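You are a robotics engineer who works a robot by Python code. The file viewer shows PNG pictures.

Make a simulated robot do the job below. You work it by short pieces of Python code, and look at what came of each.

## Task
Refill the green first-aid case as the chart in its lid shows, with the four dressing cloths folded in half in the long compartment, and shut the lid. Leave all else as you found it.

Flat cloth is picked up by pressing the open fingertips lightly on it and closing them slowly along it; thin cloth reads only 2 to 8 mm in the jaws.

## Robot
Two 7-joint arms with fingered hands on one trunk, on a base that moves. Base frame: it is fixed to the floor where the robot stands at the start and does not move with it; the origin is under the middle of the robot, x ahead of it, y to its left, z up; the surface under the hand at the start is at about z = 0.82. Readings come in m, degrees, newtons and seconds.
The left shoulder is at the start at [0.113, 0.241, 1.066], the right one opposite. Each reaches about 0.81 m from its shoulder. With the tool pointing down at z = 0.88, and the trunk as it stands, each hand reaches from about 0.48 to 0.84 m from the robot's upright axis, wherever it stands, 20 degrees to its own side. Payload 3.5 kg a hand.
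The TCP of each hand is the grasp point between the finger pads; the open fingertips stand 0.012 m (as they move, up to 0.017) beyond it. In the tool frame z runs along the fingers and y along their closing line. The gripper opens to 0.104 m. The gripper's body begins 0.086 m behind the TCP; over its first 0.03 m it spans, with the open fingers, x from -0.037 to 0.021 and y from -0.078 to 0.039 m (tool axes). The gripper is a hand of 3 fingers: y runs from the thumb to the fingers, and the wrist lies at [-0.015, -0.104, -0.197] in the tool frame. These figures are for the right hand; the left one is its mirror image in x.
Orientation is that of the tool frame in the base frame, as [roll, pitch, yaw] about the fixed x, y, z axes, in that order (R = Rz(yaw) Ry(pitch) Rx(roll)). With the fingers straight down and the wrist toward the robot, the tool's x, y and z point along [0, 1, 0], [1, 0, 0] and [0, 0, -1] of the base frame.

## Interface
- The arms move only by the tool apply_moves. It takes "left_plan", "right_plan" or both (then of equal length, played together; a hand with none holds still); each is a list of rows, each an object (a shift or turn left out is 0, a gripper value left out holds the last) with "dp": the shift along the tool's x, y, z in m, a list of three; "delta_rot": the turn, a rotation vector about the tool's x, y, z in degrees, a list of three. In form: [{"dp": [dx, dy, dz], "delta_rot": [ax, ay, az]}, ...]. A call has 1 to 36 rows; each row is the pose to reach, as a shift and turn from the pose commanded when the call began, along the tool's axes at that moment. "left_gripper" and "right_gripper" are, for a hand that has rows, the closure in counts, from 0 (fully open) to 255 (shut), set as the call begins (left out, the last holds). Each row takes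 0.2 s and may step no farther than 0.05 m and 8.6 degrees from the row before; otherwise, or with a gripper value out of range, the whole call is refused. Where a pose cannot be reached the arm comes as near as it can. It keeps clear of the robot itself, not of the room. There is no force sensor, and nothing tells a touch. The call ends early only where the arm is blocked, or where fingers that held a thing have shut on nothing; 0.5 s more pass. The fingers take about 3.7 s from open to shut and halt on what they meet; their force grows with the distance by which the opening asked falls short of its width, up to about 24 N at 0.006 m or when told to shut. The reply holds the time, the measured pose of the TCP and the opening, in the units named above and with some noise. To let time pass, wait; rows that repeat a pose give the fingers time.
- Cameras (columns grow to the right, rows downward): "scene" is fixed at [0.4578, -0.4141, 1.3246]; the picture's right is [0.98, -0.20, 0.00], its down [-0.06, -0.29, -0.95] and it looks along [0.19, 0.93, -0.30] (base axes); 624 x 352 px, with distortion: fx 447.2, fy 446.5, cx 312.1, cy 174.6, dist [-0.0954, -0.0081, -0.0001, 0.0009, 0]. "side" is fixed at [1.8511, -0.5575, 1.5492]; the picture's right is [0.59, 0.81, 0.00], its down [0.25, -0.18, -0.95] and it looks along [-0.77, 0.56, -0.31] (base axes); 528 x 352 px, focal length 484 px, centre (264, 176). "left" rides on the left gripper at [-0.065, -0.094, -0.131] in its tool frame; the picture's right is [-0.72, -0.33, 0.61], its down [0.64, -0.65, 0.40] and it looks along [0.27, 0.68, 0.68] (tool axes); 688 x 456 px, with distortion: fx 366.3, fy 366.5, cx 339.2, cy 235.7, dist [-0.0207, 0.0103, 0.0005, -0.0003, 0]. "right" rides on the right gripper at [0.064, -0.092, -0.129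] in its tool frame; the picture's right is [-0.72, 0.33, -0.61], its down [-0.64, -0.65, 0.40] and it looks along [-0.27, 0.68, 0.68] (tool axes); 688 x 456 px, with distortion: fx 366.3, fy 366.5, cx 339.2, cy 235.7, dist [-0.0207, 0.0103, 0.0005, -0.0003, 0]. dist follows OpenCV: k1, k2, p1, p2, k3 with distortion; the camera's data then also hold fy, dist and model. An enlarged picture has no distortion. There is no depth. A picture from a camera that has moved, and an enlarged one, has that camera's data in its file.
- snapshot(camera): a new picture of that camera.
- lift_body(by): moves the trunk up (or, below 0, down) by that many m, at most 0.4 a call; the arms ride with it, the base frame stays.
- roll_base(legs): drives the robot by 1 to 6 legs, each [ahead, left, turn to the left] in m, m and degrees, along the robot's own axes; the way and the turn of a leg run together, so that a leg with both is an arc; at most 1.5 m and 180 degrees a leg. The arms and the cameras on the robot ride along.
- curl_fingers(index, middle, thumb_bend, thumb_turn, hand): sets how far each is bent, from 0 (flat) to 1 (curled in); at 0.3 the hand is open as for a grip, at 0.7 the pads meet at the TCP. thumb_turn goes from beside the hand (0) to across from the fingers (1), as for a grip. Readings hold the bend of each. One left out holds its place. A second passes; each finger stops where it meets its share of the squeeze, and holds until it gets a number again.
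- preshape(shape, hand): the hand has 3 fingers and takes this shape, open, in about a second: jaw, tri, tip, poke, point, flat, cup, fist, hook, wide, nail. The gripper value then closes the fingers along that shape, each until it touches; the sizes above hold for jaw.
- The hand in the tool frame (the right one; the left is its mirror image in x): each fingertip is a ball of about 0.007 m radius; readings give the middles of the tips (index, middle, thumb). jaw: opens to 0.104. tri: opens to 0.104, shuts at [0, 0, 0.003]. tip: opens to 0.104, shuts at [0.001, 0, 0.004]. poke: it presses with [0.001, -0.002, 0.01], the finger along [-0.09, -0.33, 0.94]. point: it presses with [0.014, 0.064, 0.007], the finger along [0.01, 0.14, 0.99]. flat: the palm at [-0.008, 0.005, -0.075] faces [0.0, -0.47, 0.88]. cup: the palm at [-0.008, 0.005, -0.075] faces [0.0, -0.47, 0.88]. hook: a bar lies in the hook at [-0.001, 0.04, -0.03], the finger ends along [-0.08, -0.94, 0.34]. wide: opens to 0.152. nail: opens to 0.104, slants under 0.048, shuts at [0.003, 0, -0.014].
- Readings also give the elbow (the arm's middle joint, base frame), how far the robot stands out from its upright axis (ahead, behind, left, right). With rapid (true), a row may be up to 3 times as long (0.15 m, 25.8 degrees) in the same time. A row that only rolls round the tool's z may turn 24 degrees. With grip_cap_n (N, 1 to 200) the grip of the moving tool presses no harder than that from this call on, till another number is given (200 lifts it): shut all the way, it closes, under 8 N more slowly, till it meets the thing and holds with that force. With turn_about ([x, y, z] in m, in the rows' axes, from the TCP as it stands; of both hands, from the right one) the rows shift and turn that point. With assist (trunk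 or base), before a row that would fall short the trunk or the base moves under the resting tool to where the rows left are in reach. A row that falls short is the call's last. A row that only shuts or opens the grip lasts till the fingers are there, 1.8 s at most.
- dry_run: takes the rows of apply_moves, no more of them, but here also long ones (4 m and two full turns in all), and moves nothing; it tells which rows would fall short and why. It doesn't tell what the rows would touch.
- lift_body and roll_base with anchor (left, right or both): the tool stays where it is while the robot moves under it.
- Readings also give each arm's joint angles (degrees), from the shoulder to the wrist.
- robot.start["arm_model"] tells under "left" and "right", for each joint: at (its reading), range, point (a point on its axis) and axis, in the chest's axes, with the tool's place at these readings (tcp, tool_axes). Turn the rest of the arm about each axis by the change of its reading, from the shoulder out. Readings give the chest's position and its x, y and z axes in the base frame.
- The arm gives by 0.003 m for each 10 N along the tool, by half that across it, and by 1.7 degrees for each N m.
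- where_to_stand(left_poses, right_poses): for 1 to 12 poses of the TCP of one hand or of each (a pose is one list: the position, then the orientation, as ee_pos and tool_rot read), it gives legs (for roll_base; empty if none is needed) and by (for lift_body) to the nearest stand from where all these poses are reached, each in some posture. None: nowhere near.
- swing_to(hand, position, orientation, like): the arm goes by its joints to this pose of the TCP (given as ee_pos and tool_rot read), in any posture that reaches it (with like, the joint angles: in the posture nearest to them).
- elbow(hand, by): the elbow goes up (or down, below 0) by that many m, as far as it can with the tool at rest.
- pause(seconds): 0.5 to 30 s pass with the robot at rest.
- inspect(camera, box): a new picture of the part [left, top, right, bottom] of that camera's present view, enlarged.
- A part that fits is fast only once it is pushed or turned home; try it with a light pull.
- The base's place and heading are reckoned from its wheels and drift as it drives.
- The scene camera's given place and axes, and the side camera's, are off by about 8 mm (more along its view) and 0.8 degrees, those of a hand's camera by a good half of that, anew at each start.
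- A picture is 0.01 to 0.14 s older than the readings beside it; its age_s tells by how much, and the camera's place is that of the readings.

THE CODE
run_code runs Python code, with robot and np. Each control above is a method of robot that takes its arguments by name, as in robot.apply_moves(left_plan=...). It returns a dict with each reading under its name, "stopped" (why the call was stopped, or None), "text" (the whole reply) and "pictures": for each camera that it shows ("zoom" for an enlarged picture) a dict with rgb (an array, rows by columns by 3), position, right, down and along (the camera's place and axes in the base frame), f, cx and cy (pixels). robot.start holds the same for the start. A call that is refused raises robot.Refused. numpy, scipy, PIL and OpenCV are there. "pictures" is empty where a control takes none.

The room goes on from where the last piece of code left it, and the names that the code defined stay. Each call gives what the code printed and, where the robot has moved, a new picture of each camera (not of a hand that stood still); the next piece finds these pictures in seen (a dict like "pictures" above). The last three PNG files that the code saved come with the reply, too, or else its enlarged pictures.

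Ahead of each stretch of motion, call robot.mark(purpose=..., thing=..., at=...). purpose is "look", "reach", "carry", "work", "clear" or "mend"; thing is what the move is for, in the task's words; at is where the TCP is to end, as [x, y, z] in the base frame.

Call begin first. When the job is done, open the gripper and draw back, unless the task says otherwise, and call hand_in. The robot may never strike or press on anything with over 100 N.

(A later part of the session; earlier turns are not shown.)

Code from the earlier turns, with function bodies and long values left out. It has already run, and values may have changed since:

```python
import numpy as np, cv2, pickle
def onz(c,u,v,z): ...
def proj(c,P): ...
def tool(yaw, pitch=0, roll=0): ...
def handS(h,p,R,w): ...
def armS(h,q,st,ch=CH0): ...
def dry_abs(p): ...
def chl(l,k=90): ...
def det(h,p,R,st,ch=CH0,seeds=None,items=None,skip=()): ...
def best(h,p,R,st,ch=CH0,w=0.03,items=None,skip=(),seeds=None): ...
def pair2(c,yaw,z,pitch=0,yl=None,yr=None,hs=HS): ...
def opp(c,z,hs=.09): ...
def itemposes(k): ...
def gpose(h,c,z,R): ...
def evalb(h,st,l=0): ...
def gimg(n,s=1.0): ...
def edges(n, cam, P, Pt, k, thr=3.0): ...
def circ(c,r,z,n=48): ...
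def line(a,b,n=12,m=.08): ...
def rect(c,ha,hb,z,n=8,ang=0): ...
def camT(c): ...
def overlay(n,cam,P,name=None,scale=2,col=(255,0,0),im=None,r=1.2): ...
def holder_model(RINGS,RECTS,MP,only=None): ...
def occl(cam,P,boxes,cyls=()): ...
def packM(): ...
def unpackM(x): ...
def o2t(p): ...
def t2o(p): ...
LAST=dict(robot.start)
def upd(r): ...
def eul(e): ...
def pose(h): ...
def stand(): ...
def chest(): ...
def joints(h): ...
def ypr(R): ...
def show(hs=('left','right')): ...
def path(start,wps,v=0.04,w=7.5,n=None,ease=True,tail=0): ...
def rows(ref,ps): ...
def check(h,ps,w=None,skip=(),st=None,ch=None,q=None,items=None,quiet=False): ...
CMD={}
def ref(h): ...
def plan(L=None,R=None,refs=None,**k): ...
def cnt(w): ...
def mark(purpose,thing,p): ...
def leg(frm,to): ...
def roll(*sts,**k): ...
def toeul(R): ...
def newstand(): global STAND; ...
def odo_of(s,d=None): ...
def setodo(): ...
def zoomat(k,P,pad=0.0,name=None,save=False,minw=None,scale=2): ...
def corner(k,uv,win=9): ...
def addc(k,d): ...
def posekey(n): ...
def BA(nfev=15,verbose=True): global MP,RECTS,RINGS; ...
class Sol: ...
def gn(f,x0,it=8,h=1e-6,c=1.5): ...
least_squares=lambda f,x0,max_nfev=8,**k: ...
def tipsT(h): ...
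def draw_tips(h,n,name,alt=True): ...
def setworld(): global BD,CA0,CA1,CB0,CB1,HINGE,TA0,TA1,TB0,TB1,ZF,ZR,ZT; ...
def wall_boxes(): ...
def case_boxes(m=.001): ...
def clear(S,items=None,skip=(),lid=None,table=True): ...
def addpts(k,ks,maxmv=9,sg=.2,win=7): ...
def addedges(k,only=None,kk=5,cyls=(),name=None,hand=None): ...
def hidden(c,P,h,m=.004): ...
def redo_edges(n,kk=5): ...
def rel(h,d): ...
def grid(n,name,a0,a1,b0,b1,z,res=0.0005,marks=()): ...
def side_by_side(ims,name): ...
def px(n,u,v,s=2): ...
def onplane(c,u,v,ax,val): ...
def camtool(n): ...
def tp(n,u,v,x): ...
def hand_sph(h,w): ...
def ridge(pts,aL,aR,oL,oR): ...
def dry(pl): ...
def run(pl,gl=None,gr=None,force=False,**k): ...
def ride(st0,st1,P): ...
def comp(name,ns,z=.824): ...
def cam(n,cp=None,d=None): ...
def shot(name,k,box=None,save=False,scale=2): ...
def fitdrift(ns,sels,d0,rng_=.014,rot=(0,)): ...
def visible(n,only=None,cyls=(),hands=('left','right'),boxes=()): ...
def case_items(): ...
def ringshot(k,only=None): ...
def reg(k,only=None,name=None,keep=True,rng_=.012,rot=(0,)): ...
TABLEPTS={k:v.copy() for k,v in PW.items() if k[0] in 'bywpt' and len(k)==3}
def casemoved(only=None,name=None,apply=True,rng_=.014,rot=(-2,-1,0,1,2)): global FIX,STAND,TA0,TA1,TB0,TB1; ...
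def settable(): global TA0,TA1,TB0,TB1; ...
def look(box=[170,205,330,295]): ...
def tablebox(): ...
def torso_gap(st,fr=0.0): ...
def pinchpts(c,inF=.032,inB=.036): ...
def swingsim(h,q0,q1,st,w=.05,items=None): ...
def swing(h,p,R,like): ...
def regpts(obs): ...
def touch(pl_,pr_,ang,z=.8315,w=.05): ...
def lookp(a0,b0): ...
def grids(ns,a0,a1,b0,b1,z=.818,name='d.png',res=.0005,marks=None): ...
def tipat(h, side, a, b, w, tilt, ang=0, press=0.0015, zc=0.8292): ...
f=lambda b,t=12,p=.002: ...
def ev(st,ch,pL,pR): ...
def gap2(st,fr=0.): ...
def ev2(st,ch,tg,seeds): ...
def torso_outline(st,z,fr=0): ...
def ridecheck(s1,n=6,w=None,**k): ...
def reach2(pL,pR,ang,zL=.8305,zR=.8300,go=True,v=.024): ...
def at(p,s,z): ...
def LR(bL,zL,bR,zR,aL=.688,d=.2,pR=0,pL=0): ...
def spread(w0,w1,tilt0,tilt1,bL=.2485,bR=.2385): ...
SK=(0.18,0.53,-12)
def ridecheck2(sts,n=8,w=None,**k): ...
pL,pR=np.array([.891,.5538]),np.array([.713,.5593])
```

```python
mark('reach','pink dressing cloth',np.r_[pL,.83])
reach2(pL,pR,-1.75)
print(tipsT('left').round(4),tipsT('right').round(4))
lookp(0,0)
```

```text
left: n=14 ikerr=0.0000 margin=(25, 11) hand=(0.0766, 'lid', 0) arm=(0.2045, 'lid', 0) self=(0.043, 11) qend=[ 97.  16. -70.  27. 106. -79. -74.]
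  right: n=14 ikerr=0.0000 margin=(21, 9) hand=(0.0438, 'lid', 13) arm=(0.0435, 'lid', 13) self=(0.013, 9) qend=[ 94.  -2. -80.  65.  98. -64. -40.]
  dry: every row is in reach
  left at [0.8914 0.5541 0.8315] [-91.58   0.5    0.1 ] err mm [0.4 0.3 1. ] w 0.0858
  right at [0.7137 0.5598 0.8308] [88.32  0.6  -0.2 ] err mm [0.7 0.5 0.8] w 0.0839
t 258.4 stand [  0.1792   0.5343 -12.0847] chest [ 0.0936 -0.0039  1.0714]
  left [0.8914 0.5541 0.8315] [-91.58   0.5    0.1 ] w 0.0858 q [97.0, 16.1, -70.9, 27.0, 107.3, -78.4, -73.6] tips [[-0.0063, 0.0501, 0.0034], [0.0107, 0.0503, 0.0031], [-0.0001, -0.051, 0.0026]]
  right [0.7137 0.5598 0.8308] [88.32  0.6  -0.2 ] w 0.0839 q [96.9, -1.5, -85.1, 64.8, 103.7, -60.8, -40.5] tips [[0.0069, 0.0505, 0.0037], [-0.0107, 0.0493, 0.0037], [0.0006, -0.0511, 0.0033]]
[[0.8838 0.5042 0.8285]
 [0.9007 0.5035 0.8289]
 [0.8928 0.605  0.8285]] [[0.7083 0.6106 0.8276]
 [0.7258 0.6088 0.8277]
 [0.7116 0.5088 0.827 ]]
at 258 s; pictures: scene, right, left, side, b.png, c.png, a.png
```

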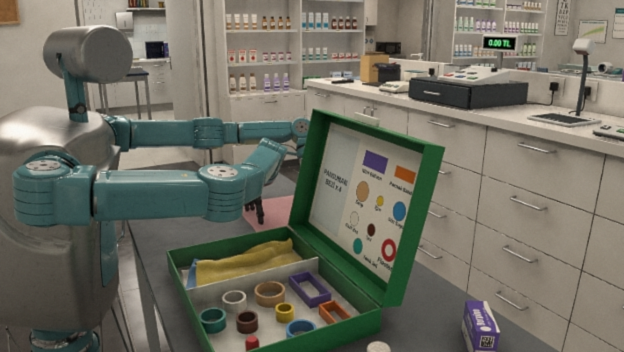

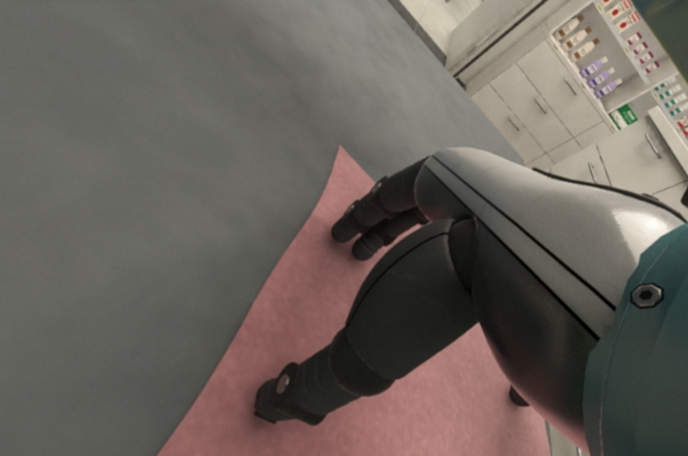

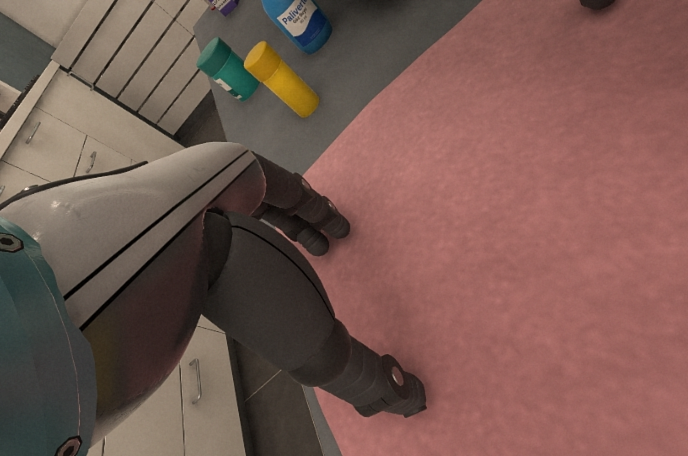

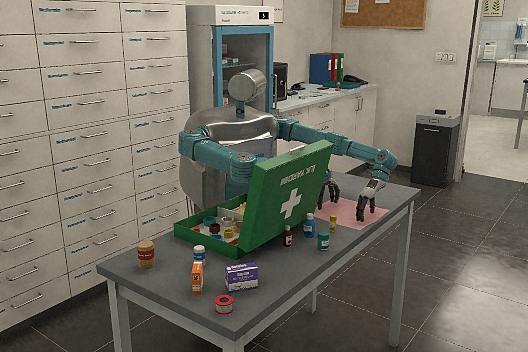

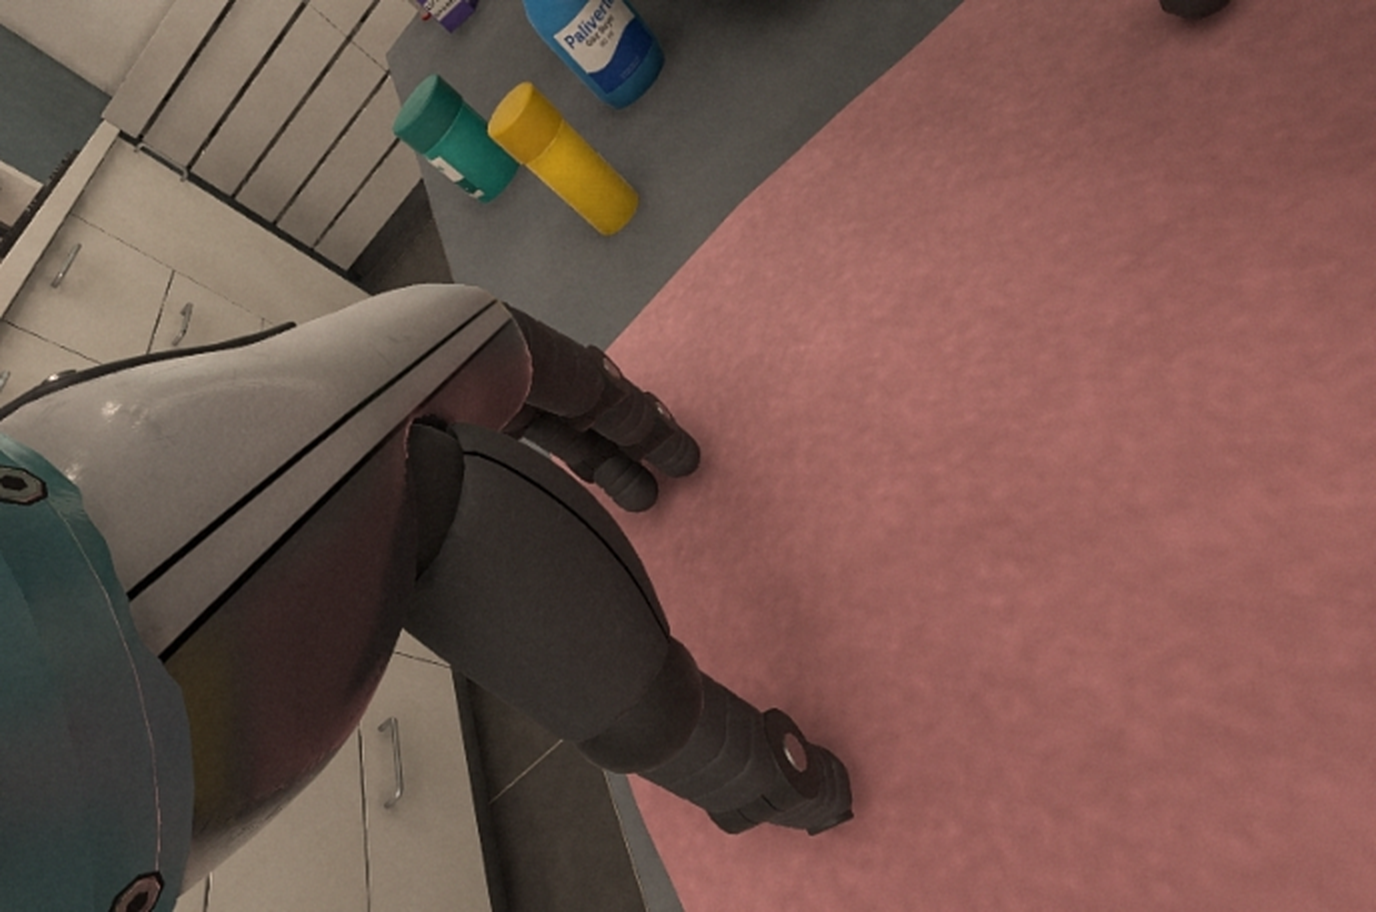

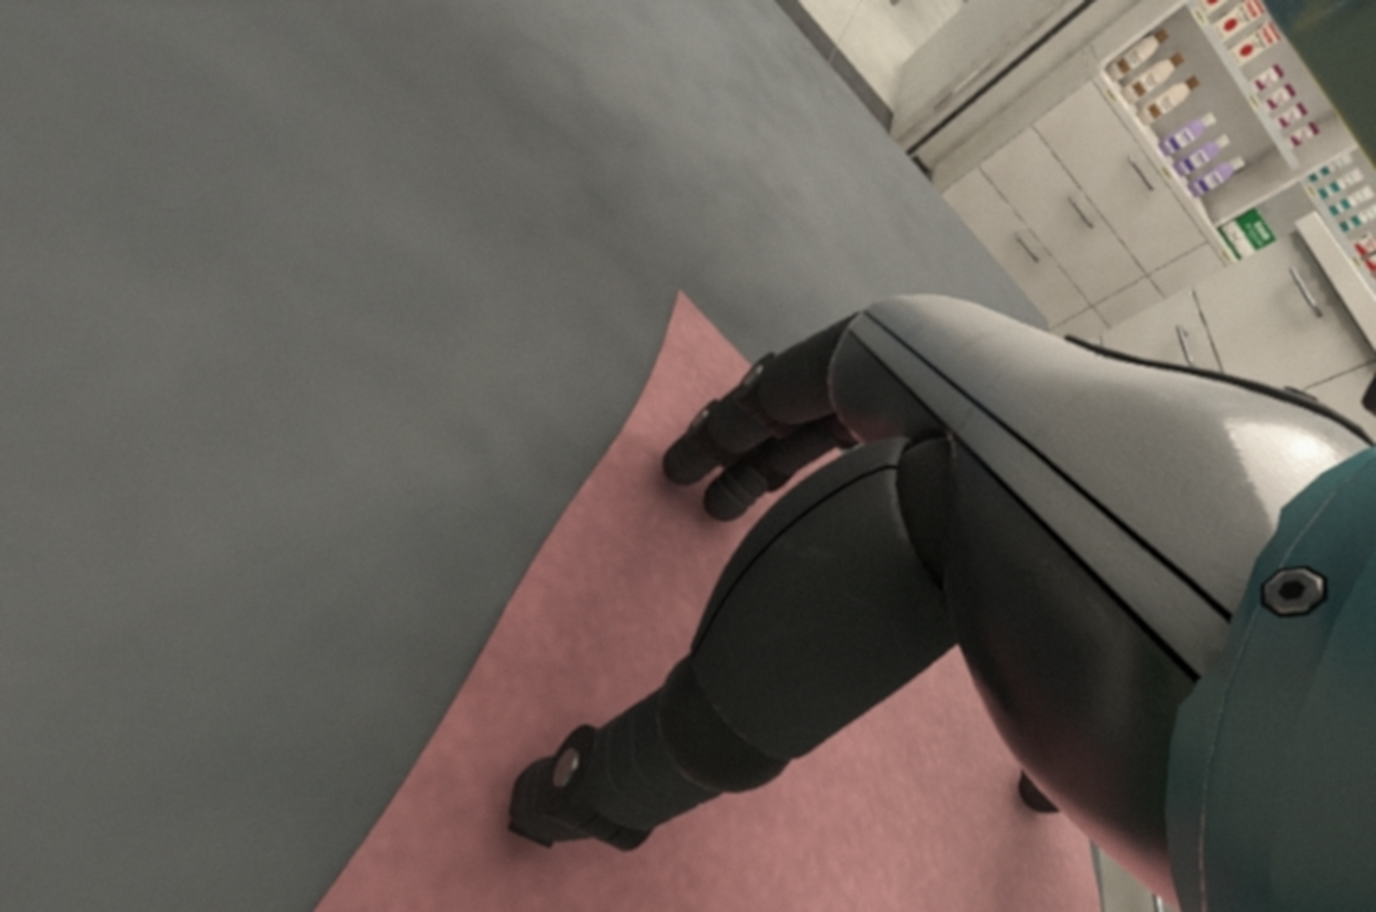

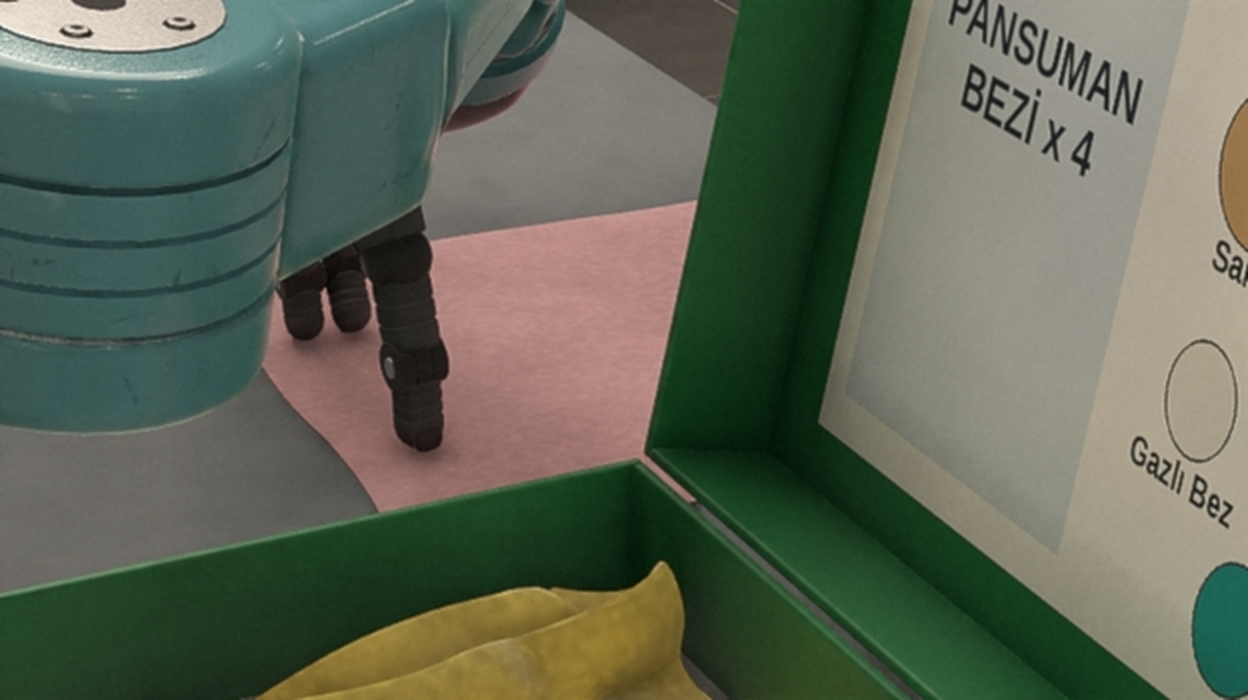

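```python
shot('it1','left',[180,0,380,132])
mark('work','pink dressing cloth',np.r_[pL,.83])
pl=plan(L=[rel('left',[0,0,0])],R=[rel('right',[0,0,0])],refs=CMD,n=1,tail=10)
run(pl,cnt(.028),cnt(.028),grip_cap_n=200); show()
print(tipsT('left').round(4),tipsT('right').round(4))
shot('b','left',None,True); shot('c','right',None,True); zoomat('side',np.array([[.68,.43,.82],[.93,.68,.88],[.68,.68,.82],[.93,.43,.82]]),5,'a',True)
```

```text
dry: every row is in reach
  left at [0.8911 0.5536 0.8319] [-91.58   0.6    0.1 ] err mm [ 0.1 -0.2  1.4] w 0.0115
  right at [0.7132 0.5603 0.8312] [88.32  0.5  -0.1 ] err mm [0.2 1.  1.2] w 0.011
t 262.0 stand [  0.1792   0.5343 -12.0847] chest [ 0.0935 -0.0038  1.0713]
  left [0.8911 0.5536 0.8319] [-91.58   0.6    0.1 ] w 0.0115 q [97.0, 16.2, -70.9, 27.3, 107.3, -78.4, -73.5] tips [[-0.0068, 0.0063, 0.0029], [0.0103, 0.0119, 0.0034], [-0.0007, -0.0155, 0.0022]]
  right [0.7132 0.5603 0.8312] [88.32  0.5  -0.1 ] w 0.011 q [97.0, -1.6, -85.1, 64.7, 103.7, -60.9, -40.4] tips [[0.0064, 0.0078, 0.0028], [-0.0106, 0.0096, 0.0045], [-0.0006, -0.0141, 0.0022]]
[[0.8841 0.5474 0.8291]
 [0.9011 0.5413 0.8286]
 [0.8908 0.569  0.8295]] [[0.7071 0.5683 0.8285]
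 [0.7241 0.5696 0.8268]
 [0.7134 0.5462 0.8289]]
at 262 s; pictures: scene, right, left, side, b.png, c.png, a.png
```

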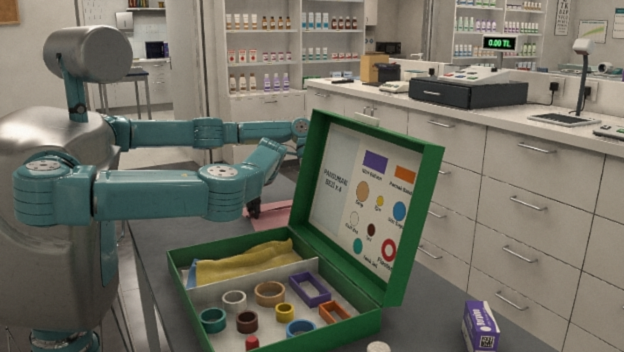

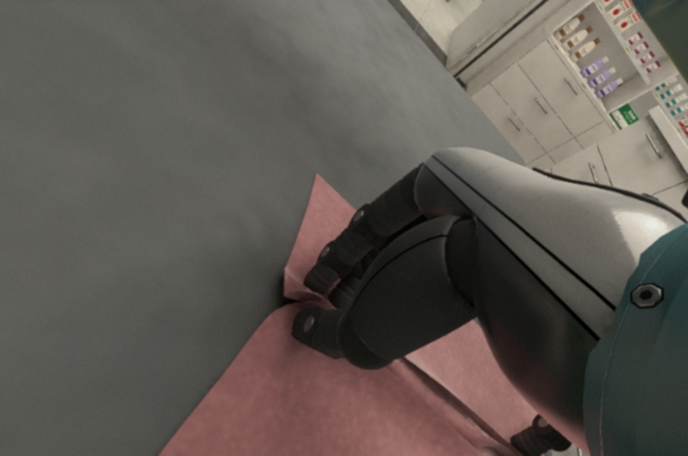

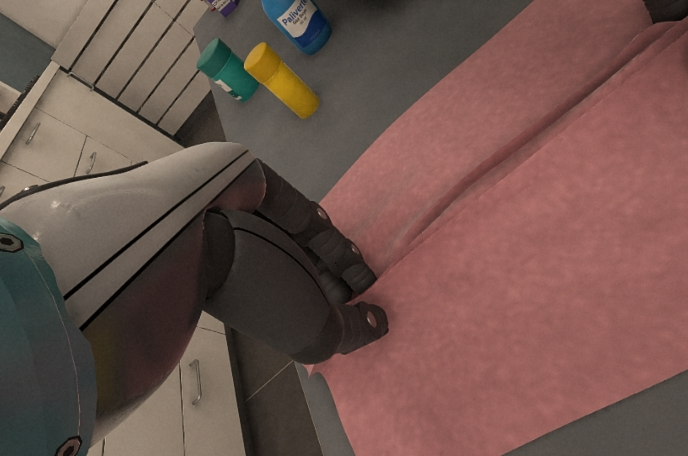

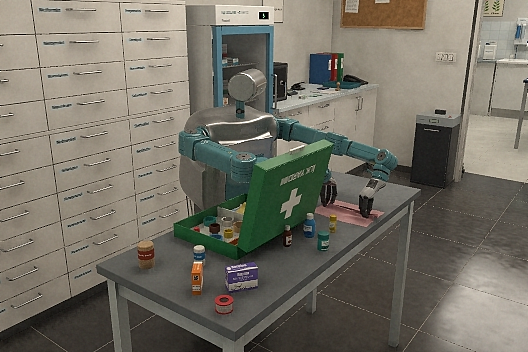

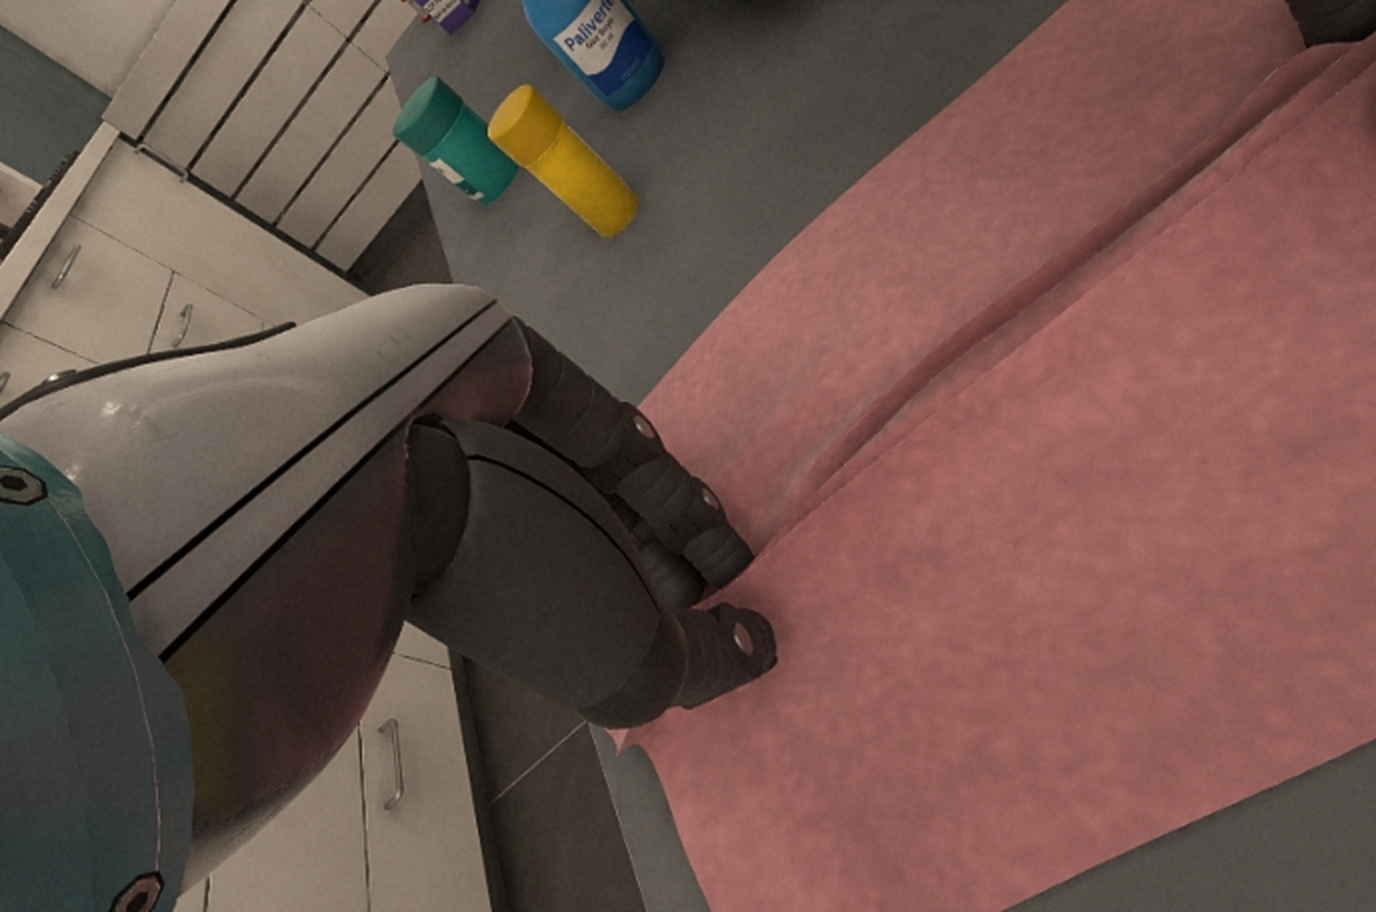

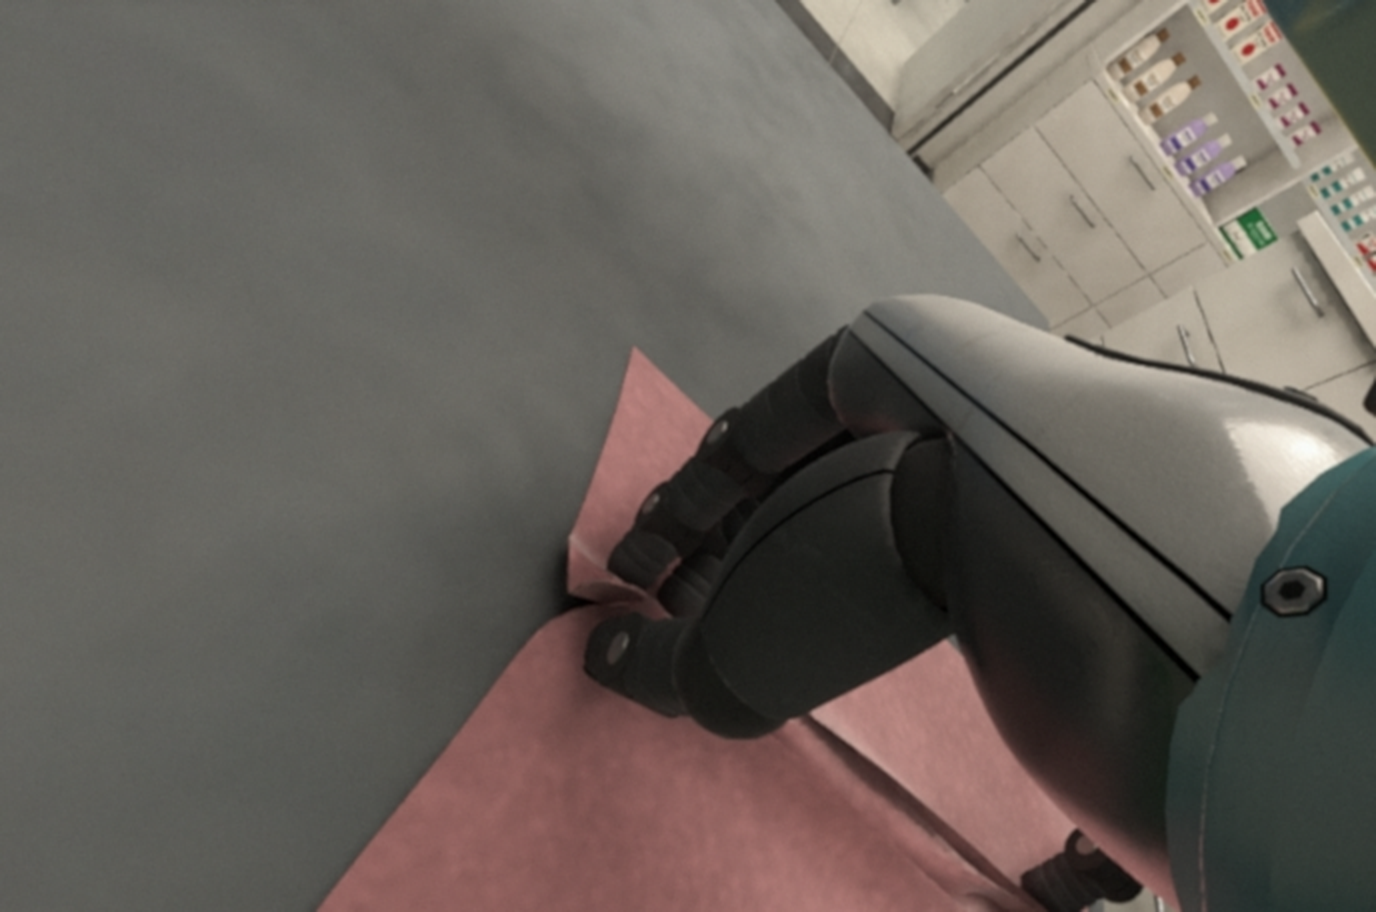

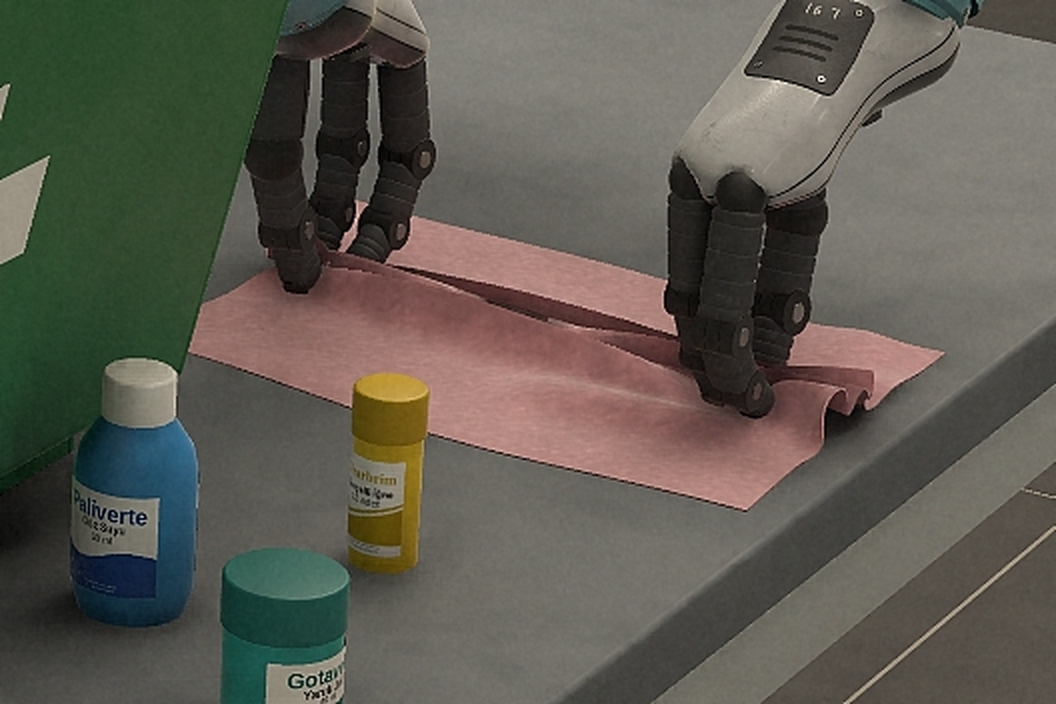

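```python
for nm,p in (('pFR',(190,345)),('pBR',(748,510)),('pBL',(944,353)),('pFL',(358,202))): print(nm,onz(*px('a',*p),.818).round(3),TABLEPTS[nm].round(3))
print(onz(*px('c',634,347),.818).round(3))
zoomat('side',np.array([[.90,.555,.83]]),5,'s1',True,minw=88)
shot('s2','right',[255,240,375,320],True)
shot('s3','left',[290,240,490,385],True)
```

```text
pFR [0.708 0.476 0.818] [0.677 0.435 0.818]
pBR [0.934 0.468 0.818] [0.928 0.428 0.818]
pBL [0.929 0.64  0.818] [0.935 0.677 0.818]
pFL [0.682 0.643 0.818] [0.682 0.685 0.818]
[0.678 0.643 0.818]
at 262 s; pictures: s1.png, s2.png, s3.png
```

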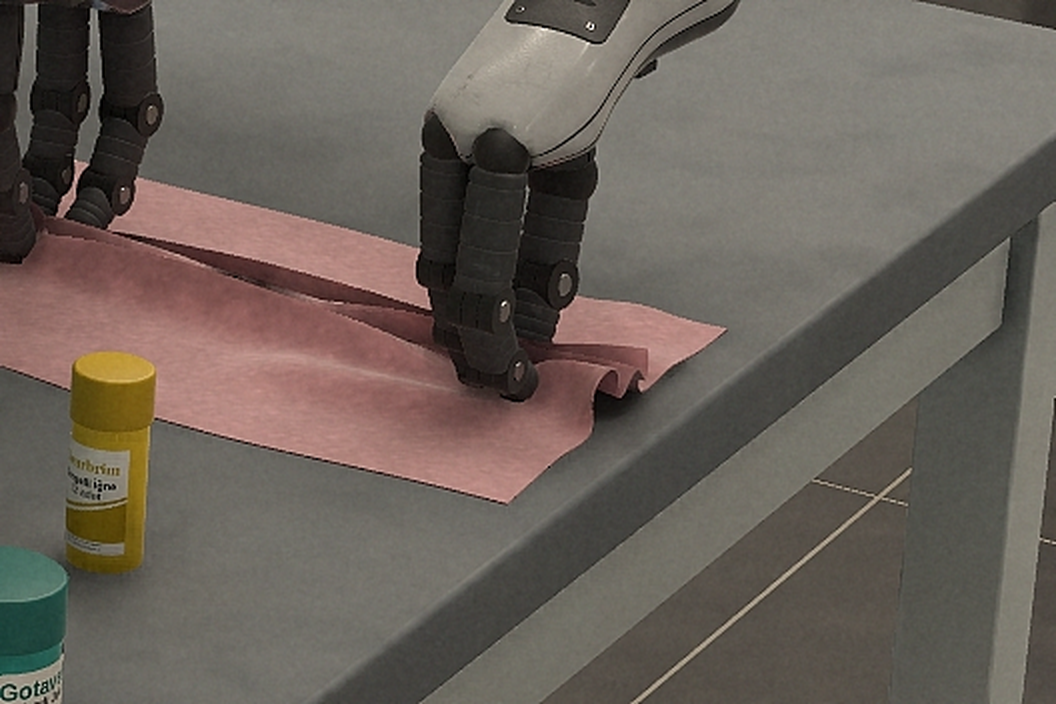

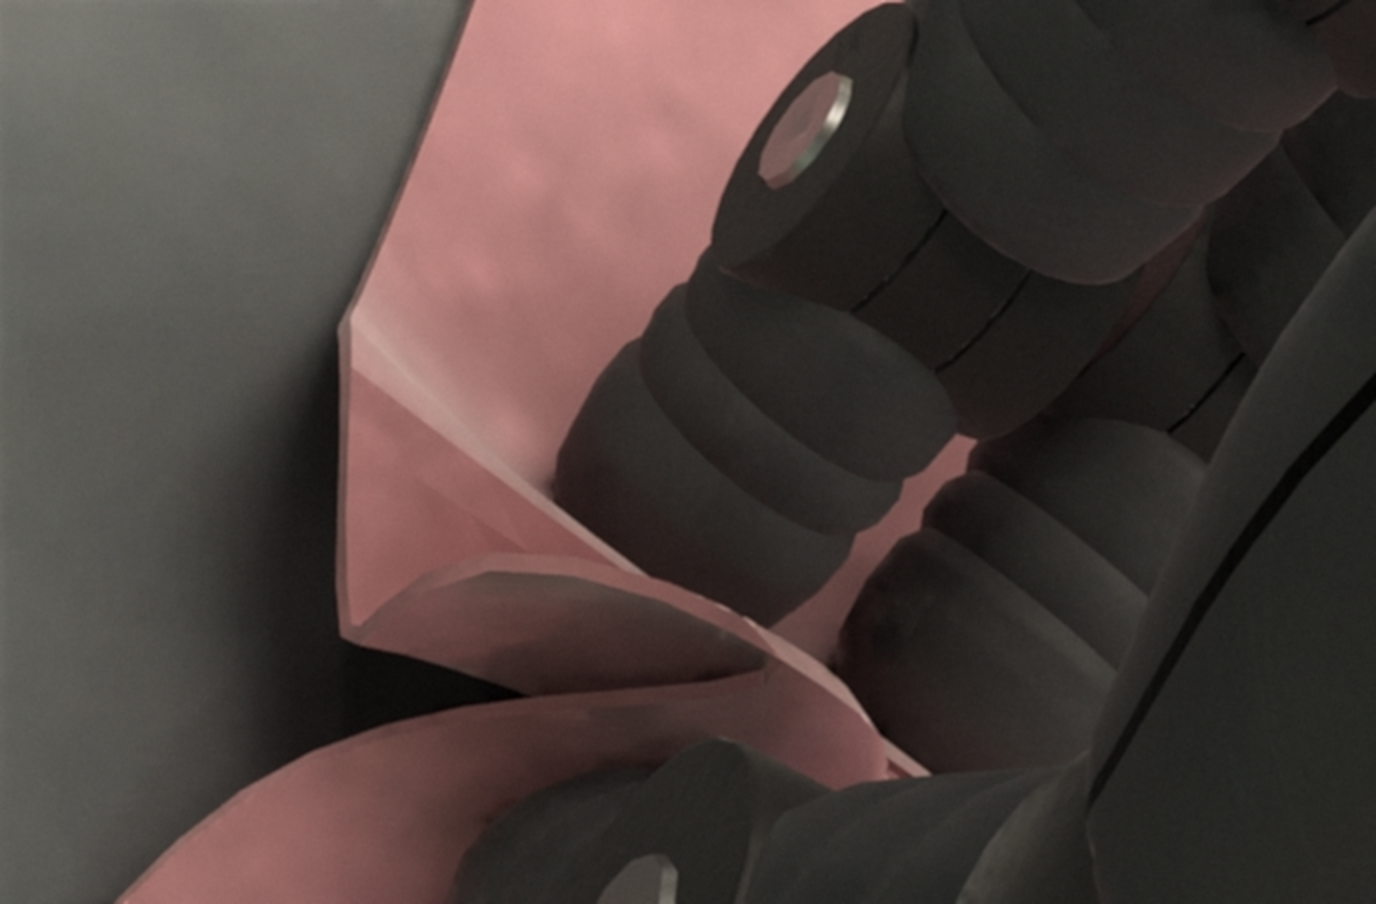

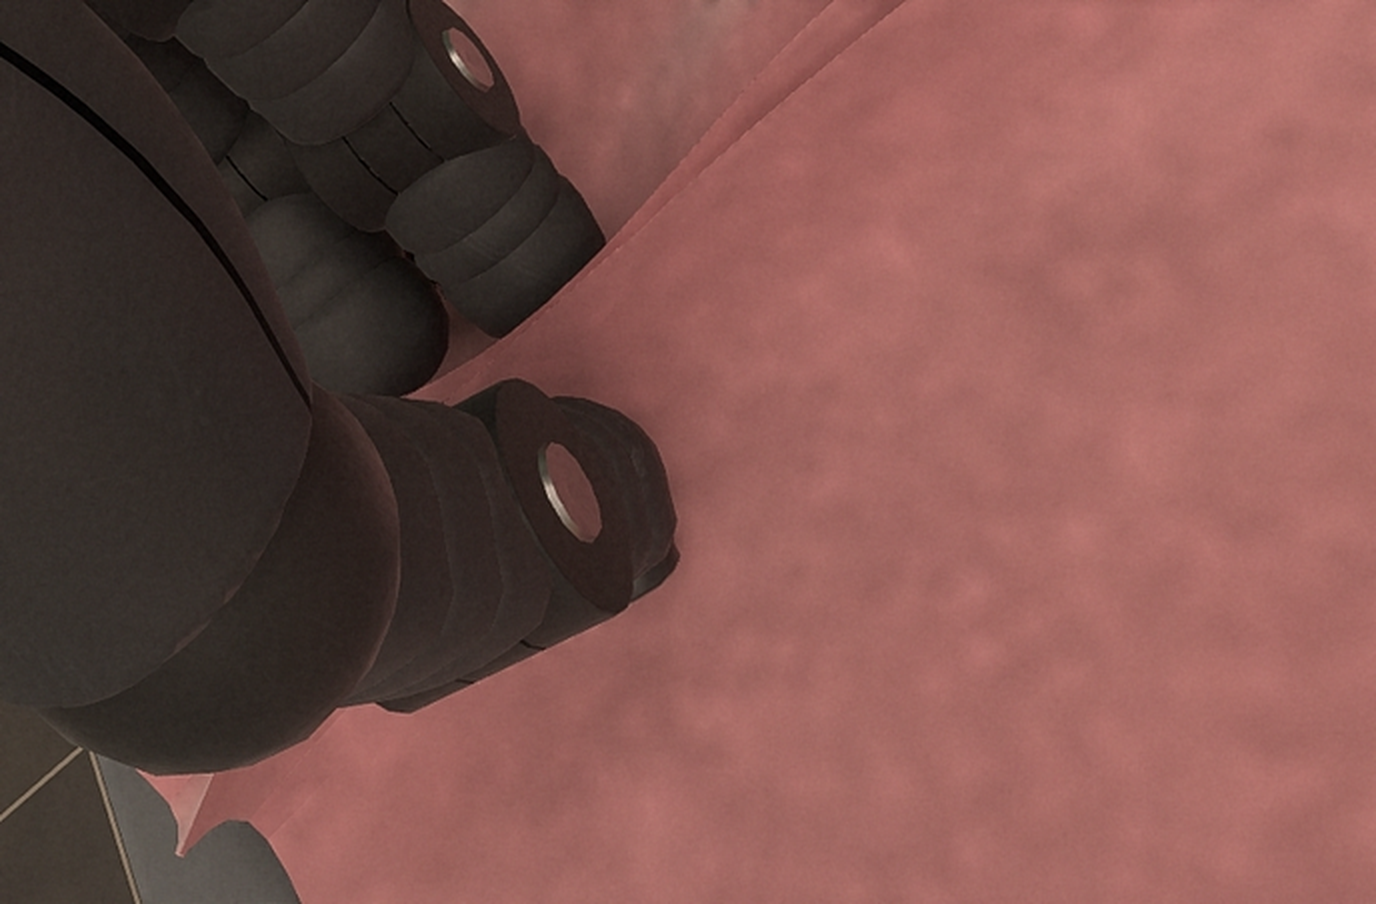

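```python
pl=plan(L=[rel('left',[0,0,.002])],R=[rel('right',[0,0,.002])],refs=CMD,n=3,tail=2)
run(pl,255,255,grip_cap_n=10); show()
print(tipsT('left').round(4),tipsT('right').round(4))
zoomat('side',np.array([[.68,.43,.82],[.93,.68,.88],[.68,.68,.82],[.93,.43,.82]]),5,'a',True)
shot('s2','right',[240,220,420,340],True)
shot('s3','left',[290,240,490,385],True)
```

```text
dry: every row is in reach
  left at [0.8912 0.5539 0.8327] [-91.58   0.5    0.  ] err mm [0.2 0.1 0.2] w 0.0016
  right at [0.7133 0.5593 0.8325] [88.32  0.4  -0.1 ] err mm [0.3 0.  0.5] w 0.0051
t 263.7 stand [  0.1792   0.5343 -12.0847] chest [ 0.0938 -0.0038  1.0713]
  left [0.8912 0.5539 0.8327] [-91.58   0.5    0.  ] w 0.0016 q [97.1, 16.4, -70.9, 27.6, 107.2, -78.5, -73.2] tips [[-0.007, 0.0016, 0.005], [0.0109, 0.005, 0.0032], [-0.0009, -0.011, 0.0027]]
  right [0.7133 0.5593 0.8325] [88.32  0.4  -0.1 ] w 0.0051 q [97.1, -1.4, -85.0, 65.0, 103.7, -61.1, -40.2] tips [[0.006, 0.0036, 0.0038], [-0.0103, 0.0054, 0.003], [0.0001, -0.0115, 0.0024]]
[[0.8841 0.5525 0.8277]
 [0.9019 0.5486 0.8295]
 [0.8906 0.5649 0.8299]] [[0.7074 0.5631 0.8287]
 [0.7238 0.5644 0.8296]
 [0.7129 0.5478 0.83  ]]
at 264 s; pictures: scene, right, left, side, a.png, s2.png, s3.png
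```

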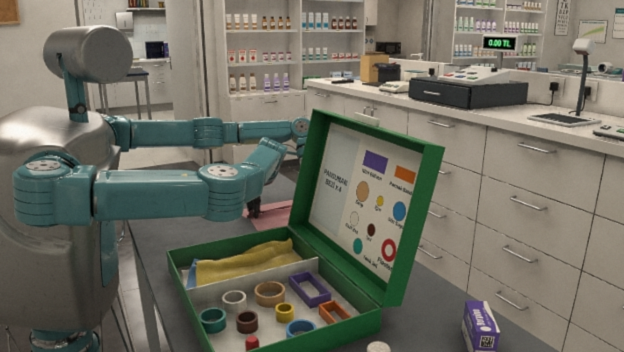

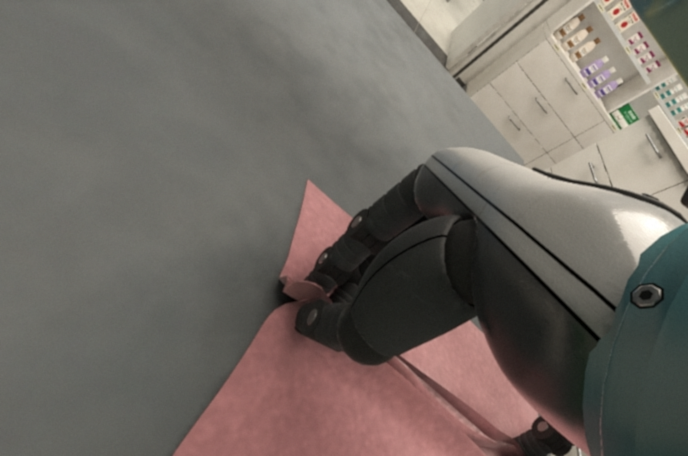

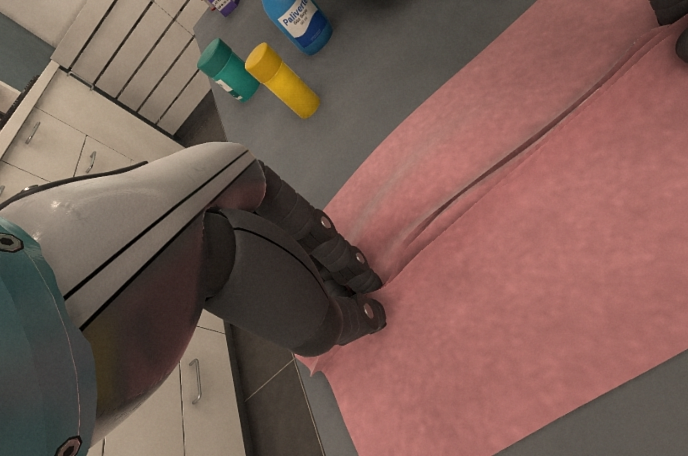

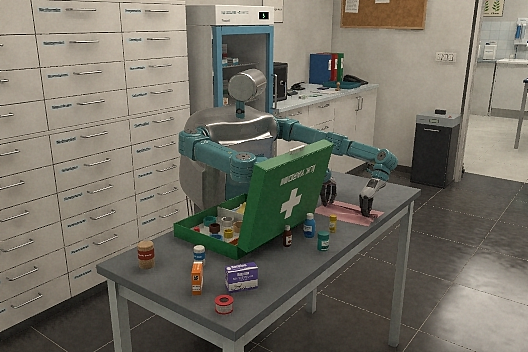

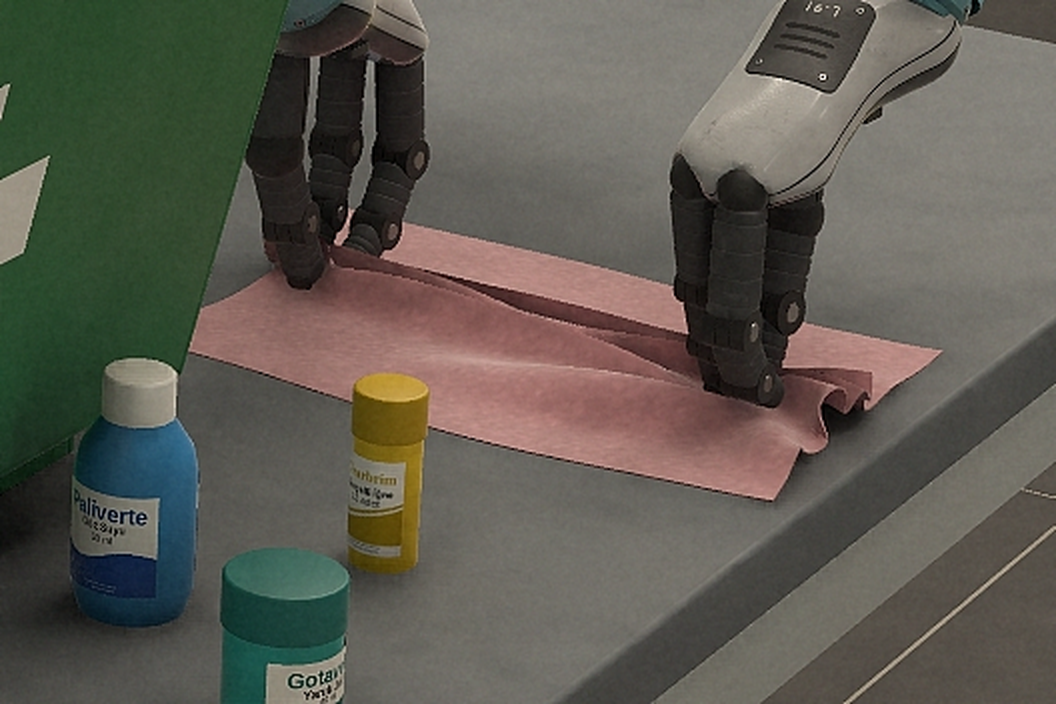

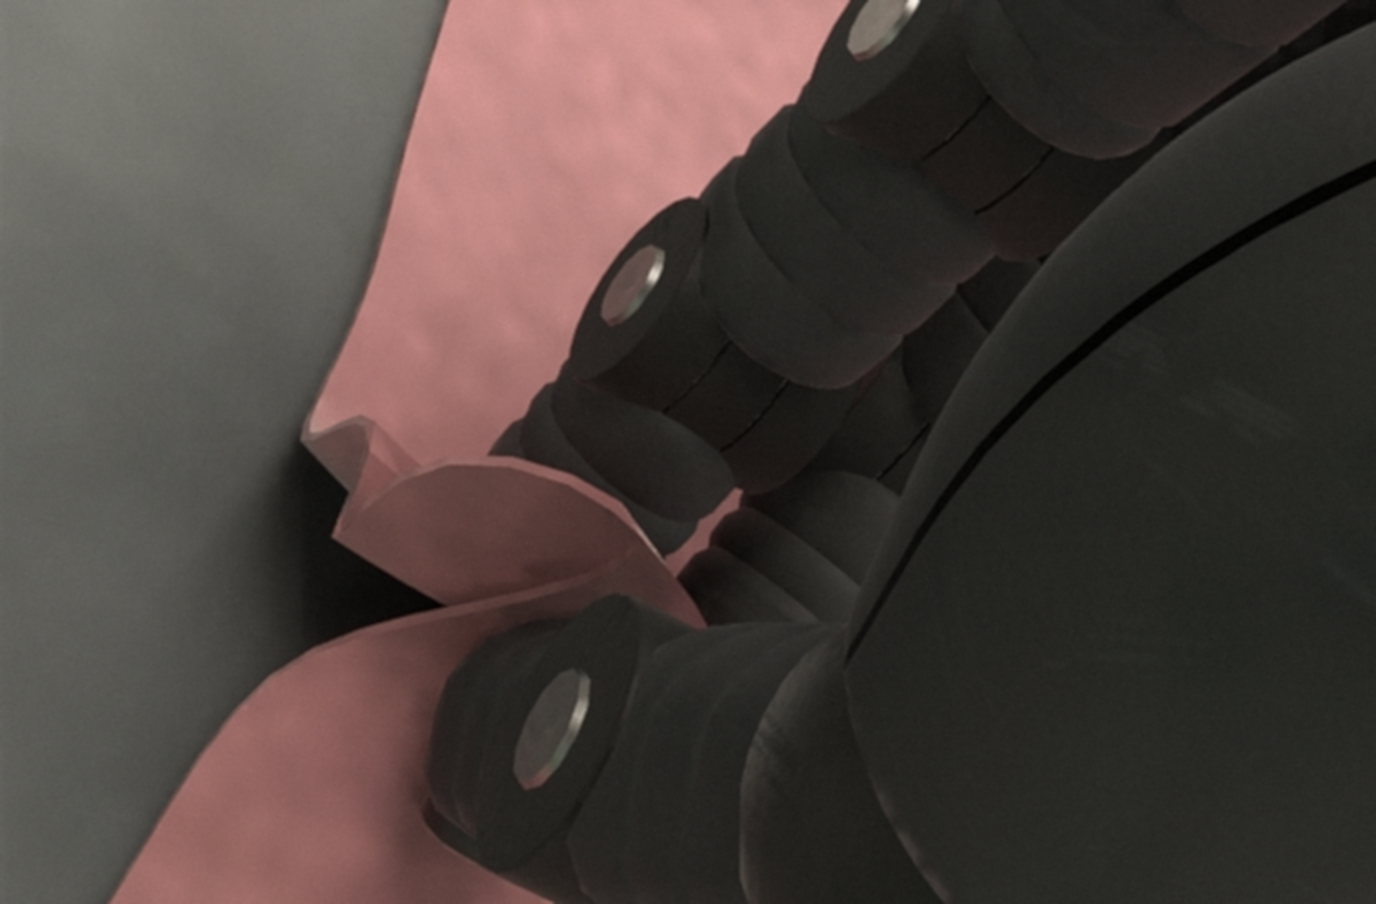

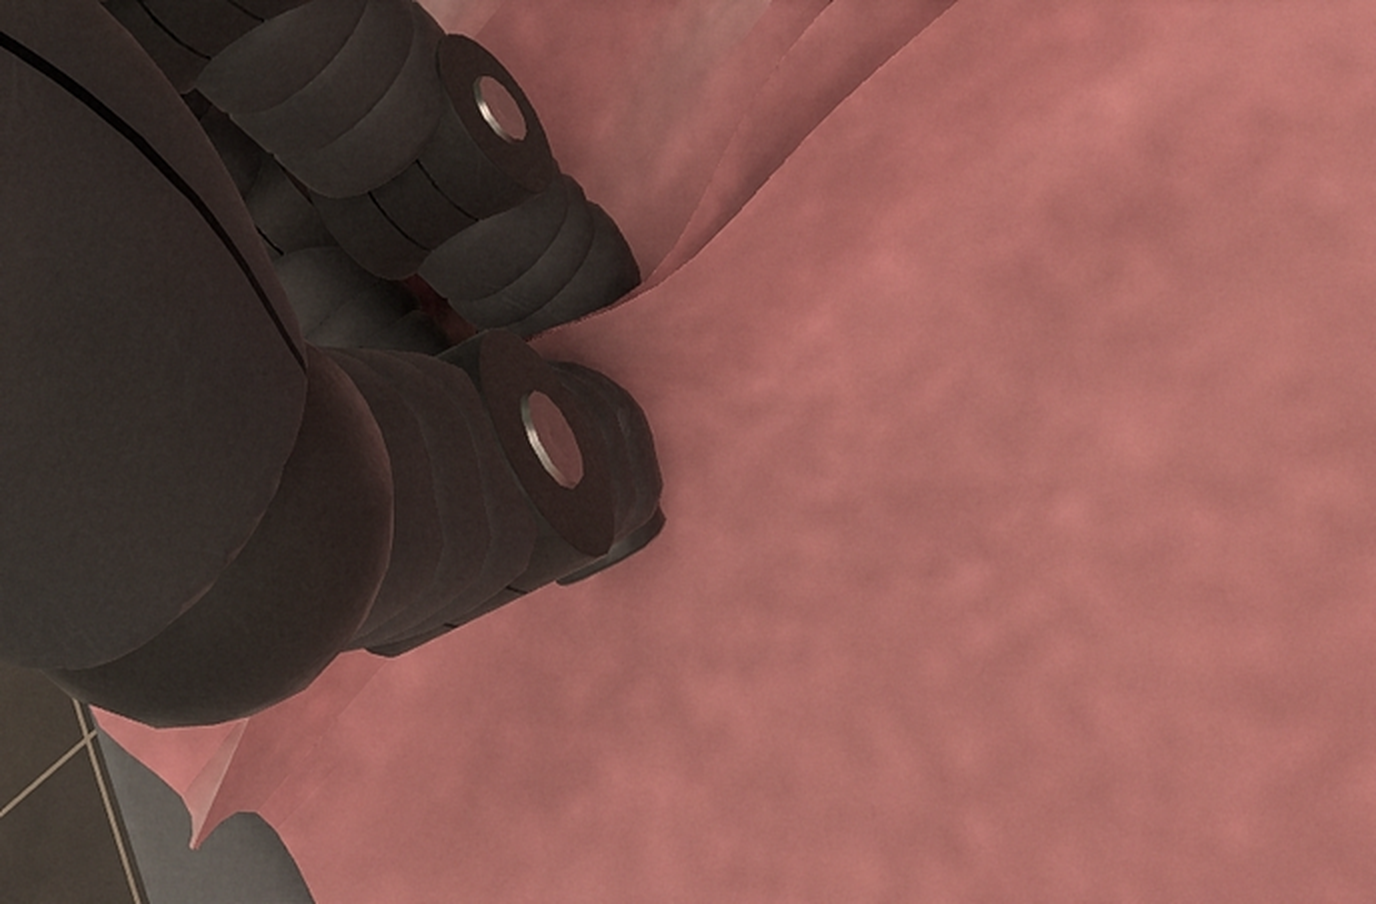

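```python
pl=plan(L=[rel('left',[-.002,0,.03]),(np.array([.868,.55,.965]),tool(-89))],R=[rel('right',[-.002,0,.03]),(np.array([.690,.547,.965]),tool(91))],refs=CMD,v=.014)
for h in pl: check(h,pl[h][1],skip=('table',))
mark('carry','pink dressing cloth',[.868,.55,.965])
run(pl); show()
shot('b','left',None,True); shot('c','right',None,True); zoomat('side',np.array([[.68,.47,.82],[.93,.64,1.0],[.68,.64,.82],[.93,.47,.82]]),5,'a',True)
```

```text
left: n=12 ikerr=0.0000 margin=(26, 0) hand=(0.1431, 'lid', 11) arm=(0.2504, 'lid', 11) self=(0.044, 0) qend=[107.  23. -68.  45. 105. -86. -53.]
  right: n=12 ikerr=0.0000 margin=(22, 0) hand=(0.0449, 'lid', 0) arm=(0.0451, 'lid', 0) self=(0.013, 0) qend=[108.   1. -75.  70. 108. -74. -34.]
  dry: every row is in reach
  left at [0.8686 0.5501 0.9649] [-89.18   0.2   -0.1 ] err mm [ 0.6  0.1 -0.1] w 0.0
  right at [0.6909 0.5471 0.9649] [90.82 -0.1  -0.1 ] err mm [ 0.9  0.1 -0.1] w 0.0051
t 266.8 stand [  0.1792   0.5343 -12.0847] chest [ 0.0942 -0.0038  1.0708]
  left [0.8686 0.5501 0.9649] [-89.18   0.2   -0.1 ] w 0.0 q [108.5, 23.6, -72.1, 45.0, 109.0, -84.2, -54.1] tips [[-0.007, 0.0016, 0.005], [0.0112, 0.0032, 0.0028], [0.0002, -0.0108, 0.0027]]
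  right [0.6909 0.5471 0.9649] [90.82 -0.1  -0.1 ] w 0.0051 q [109.7, 1.2, -77.2, 70.3, 110.1, -72.5, -33.9] tips [[0.006, 0.0036, 0.0038], [-0.0103, 0.0054, 0.003], [0.0001, -0.0115, 0.0024]]
at 267 s; pictures: scene, right, left, side, b.png, c.png, a.png
```

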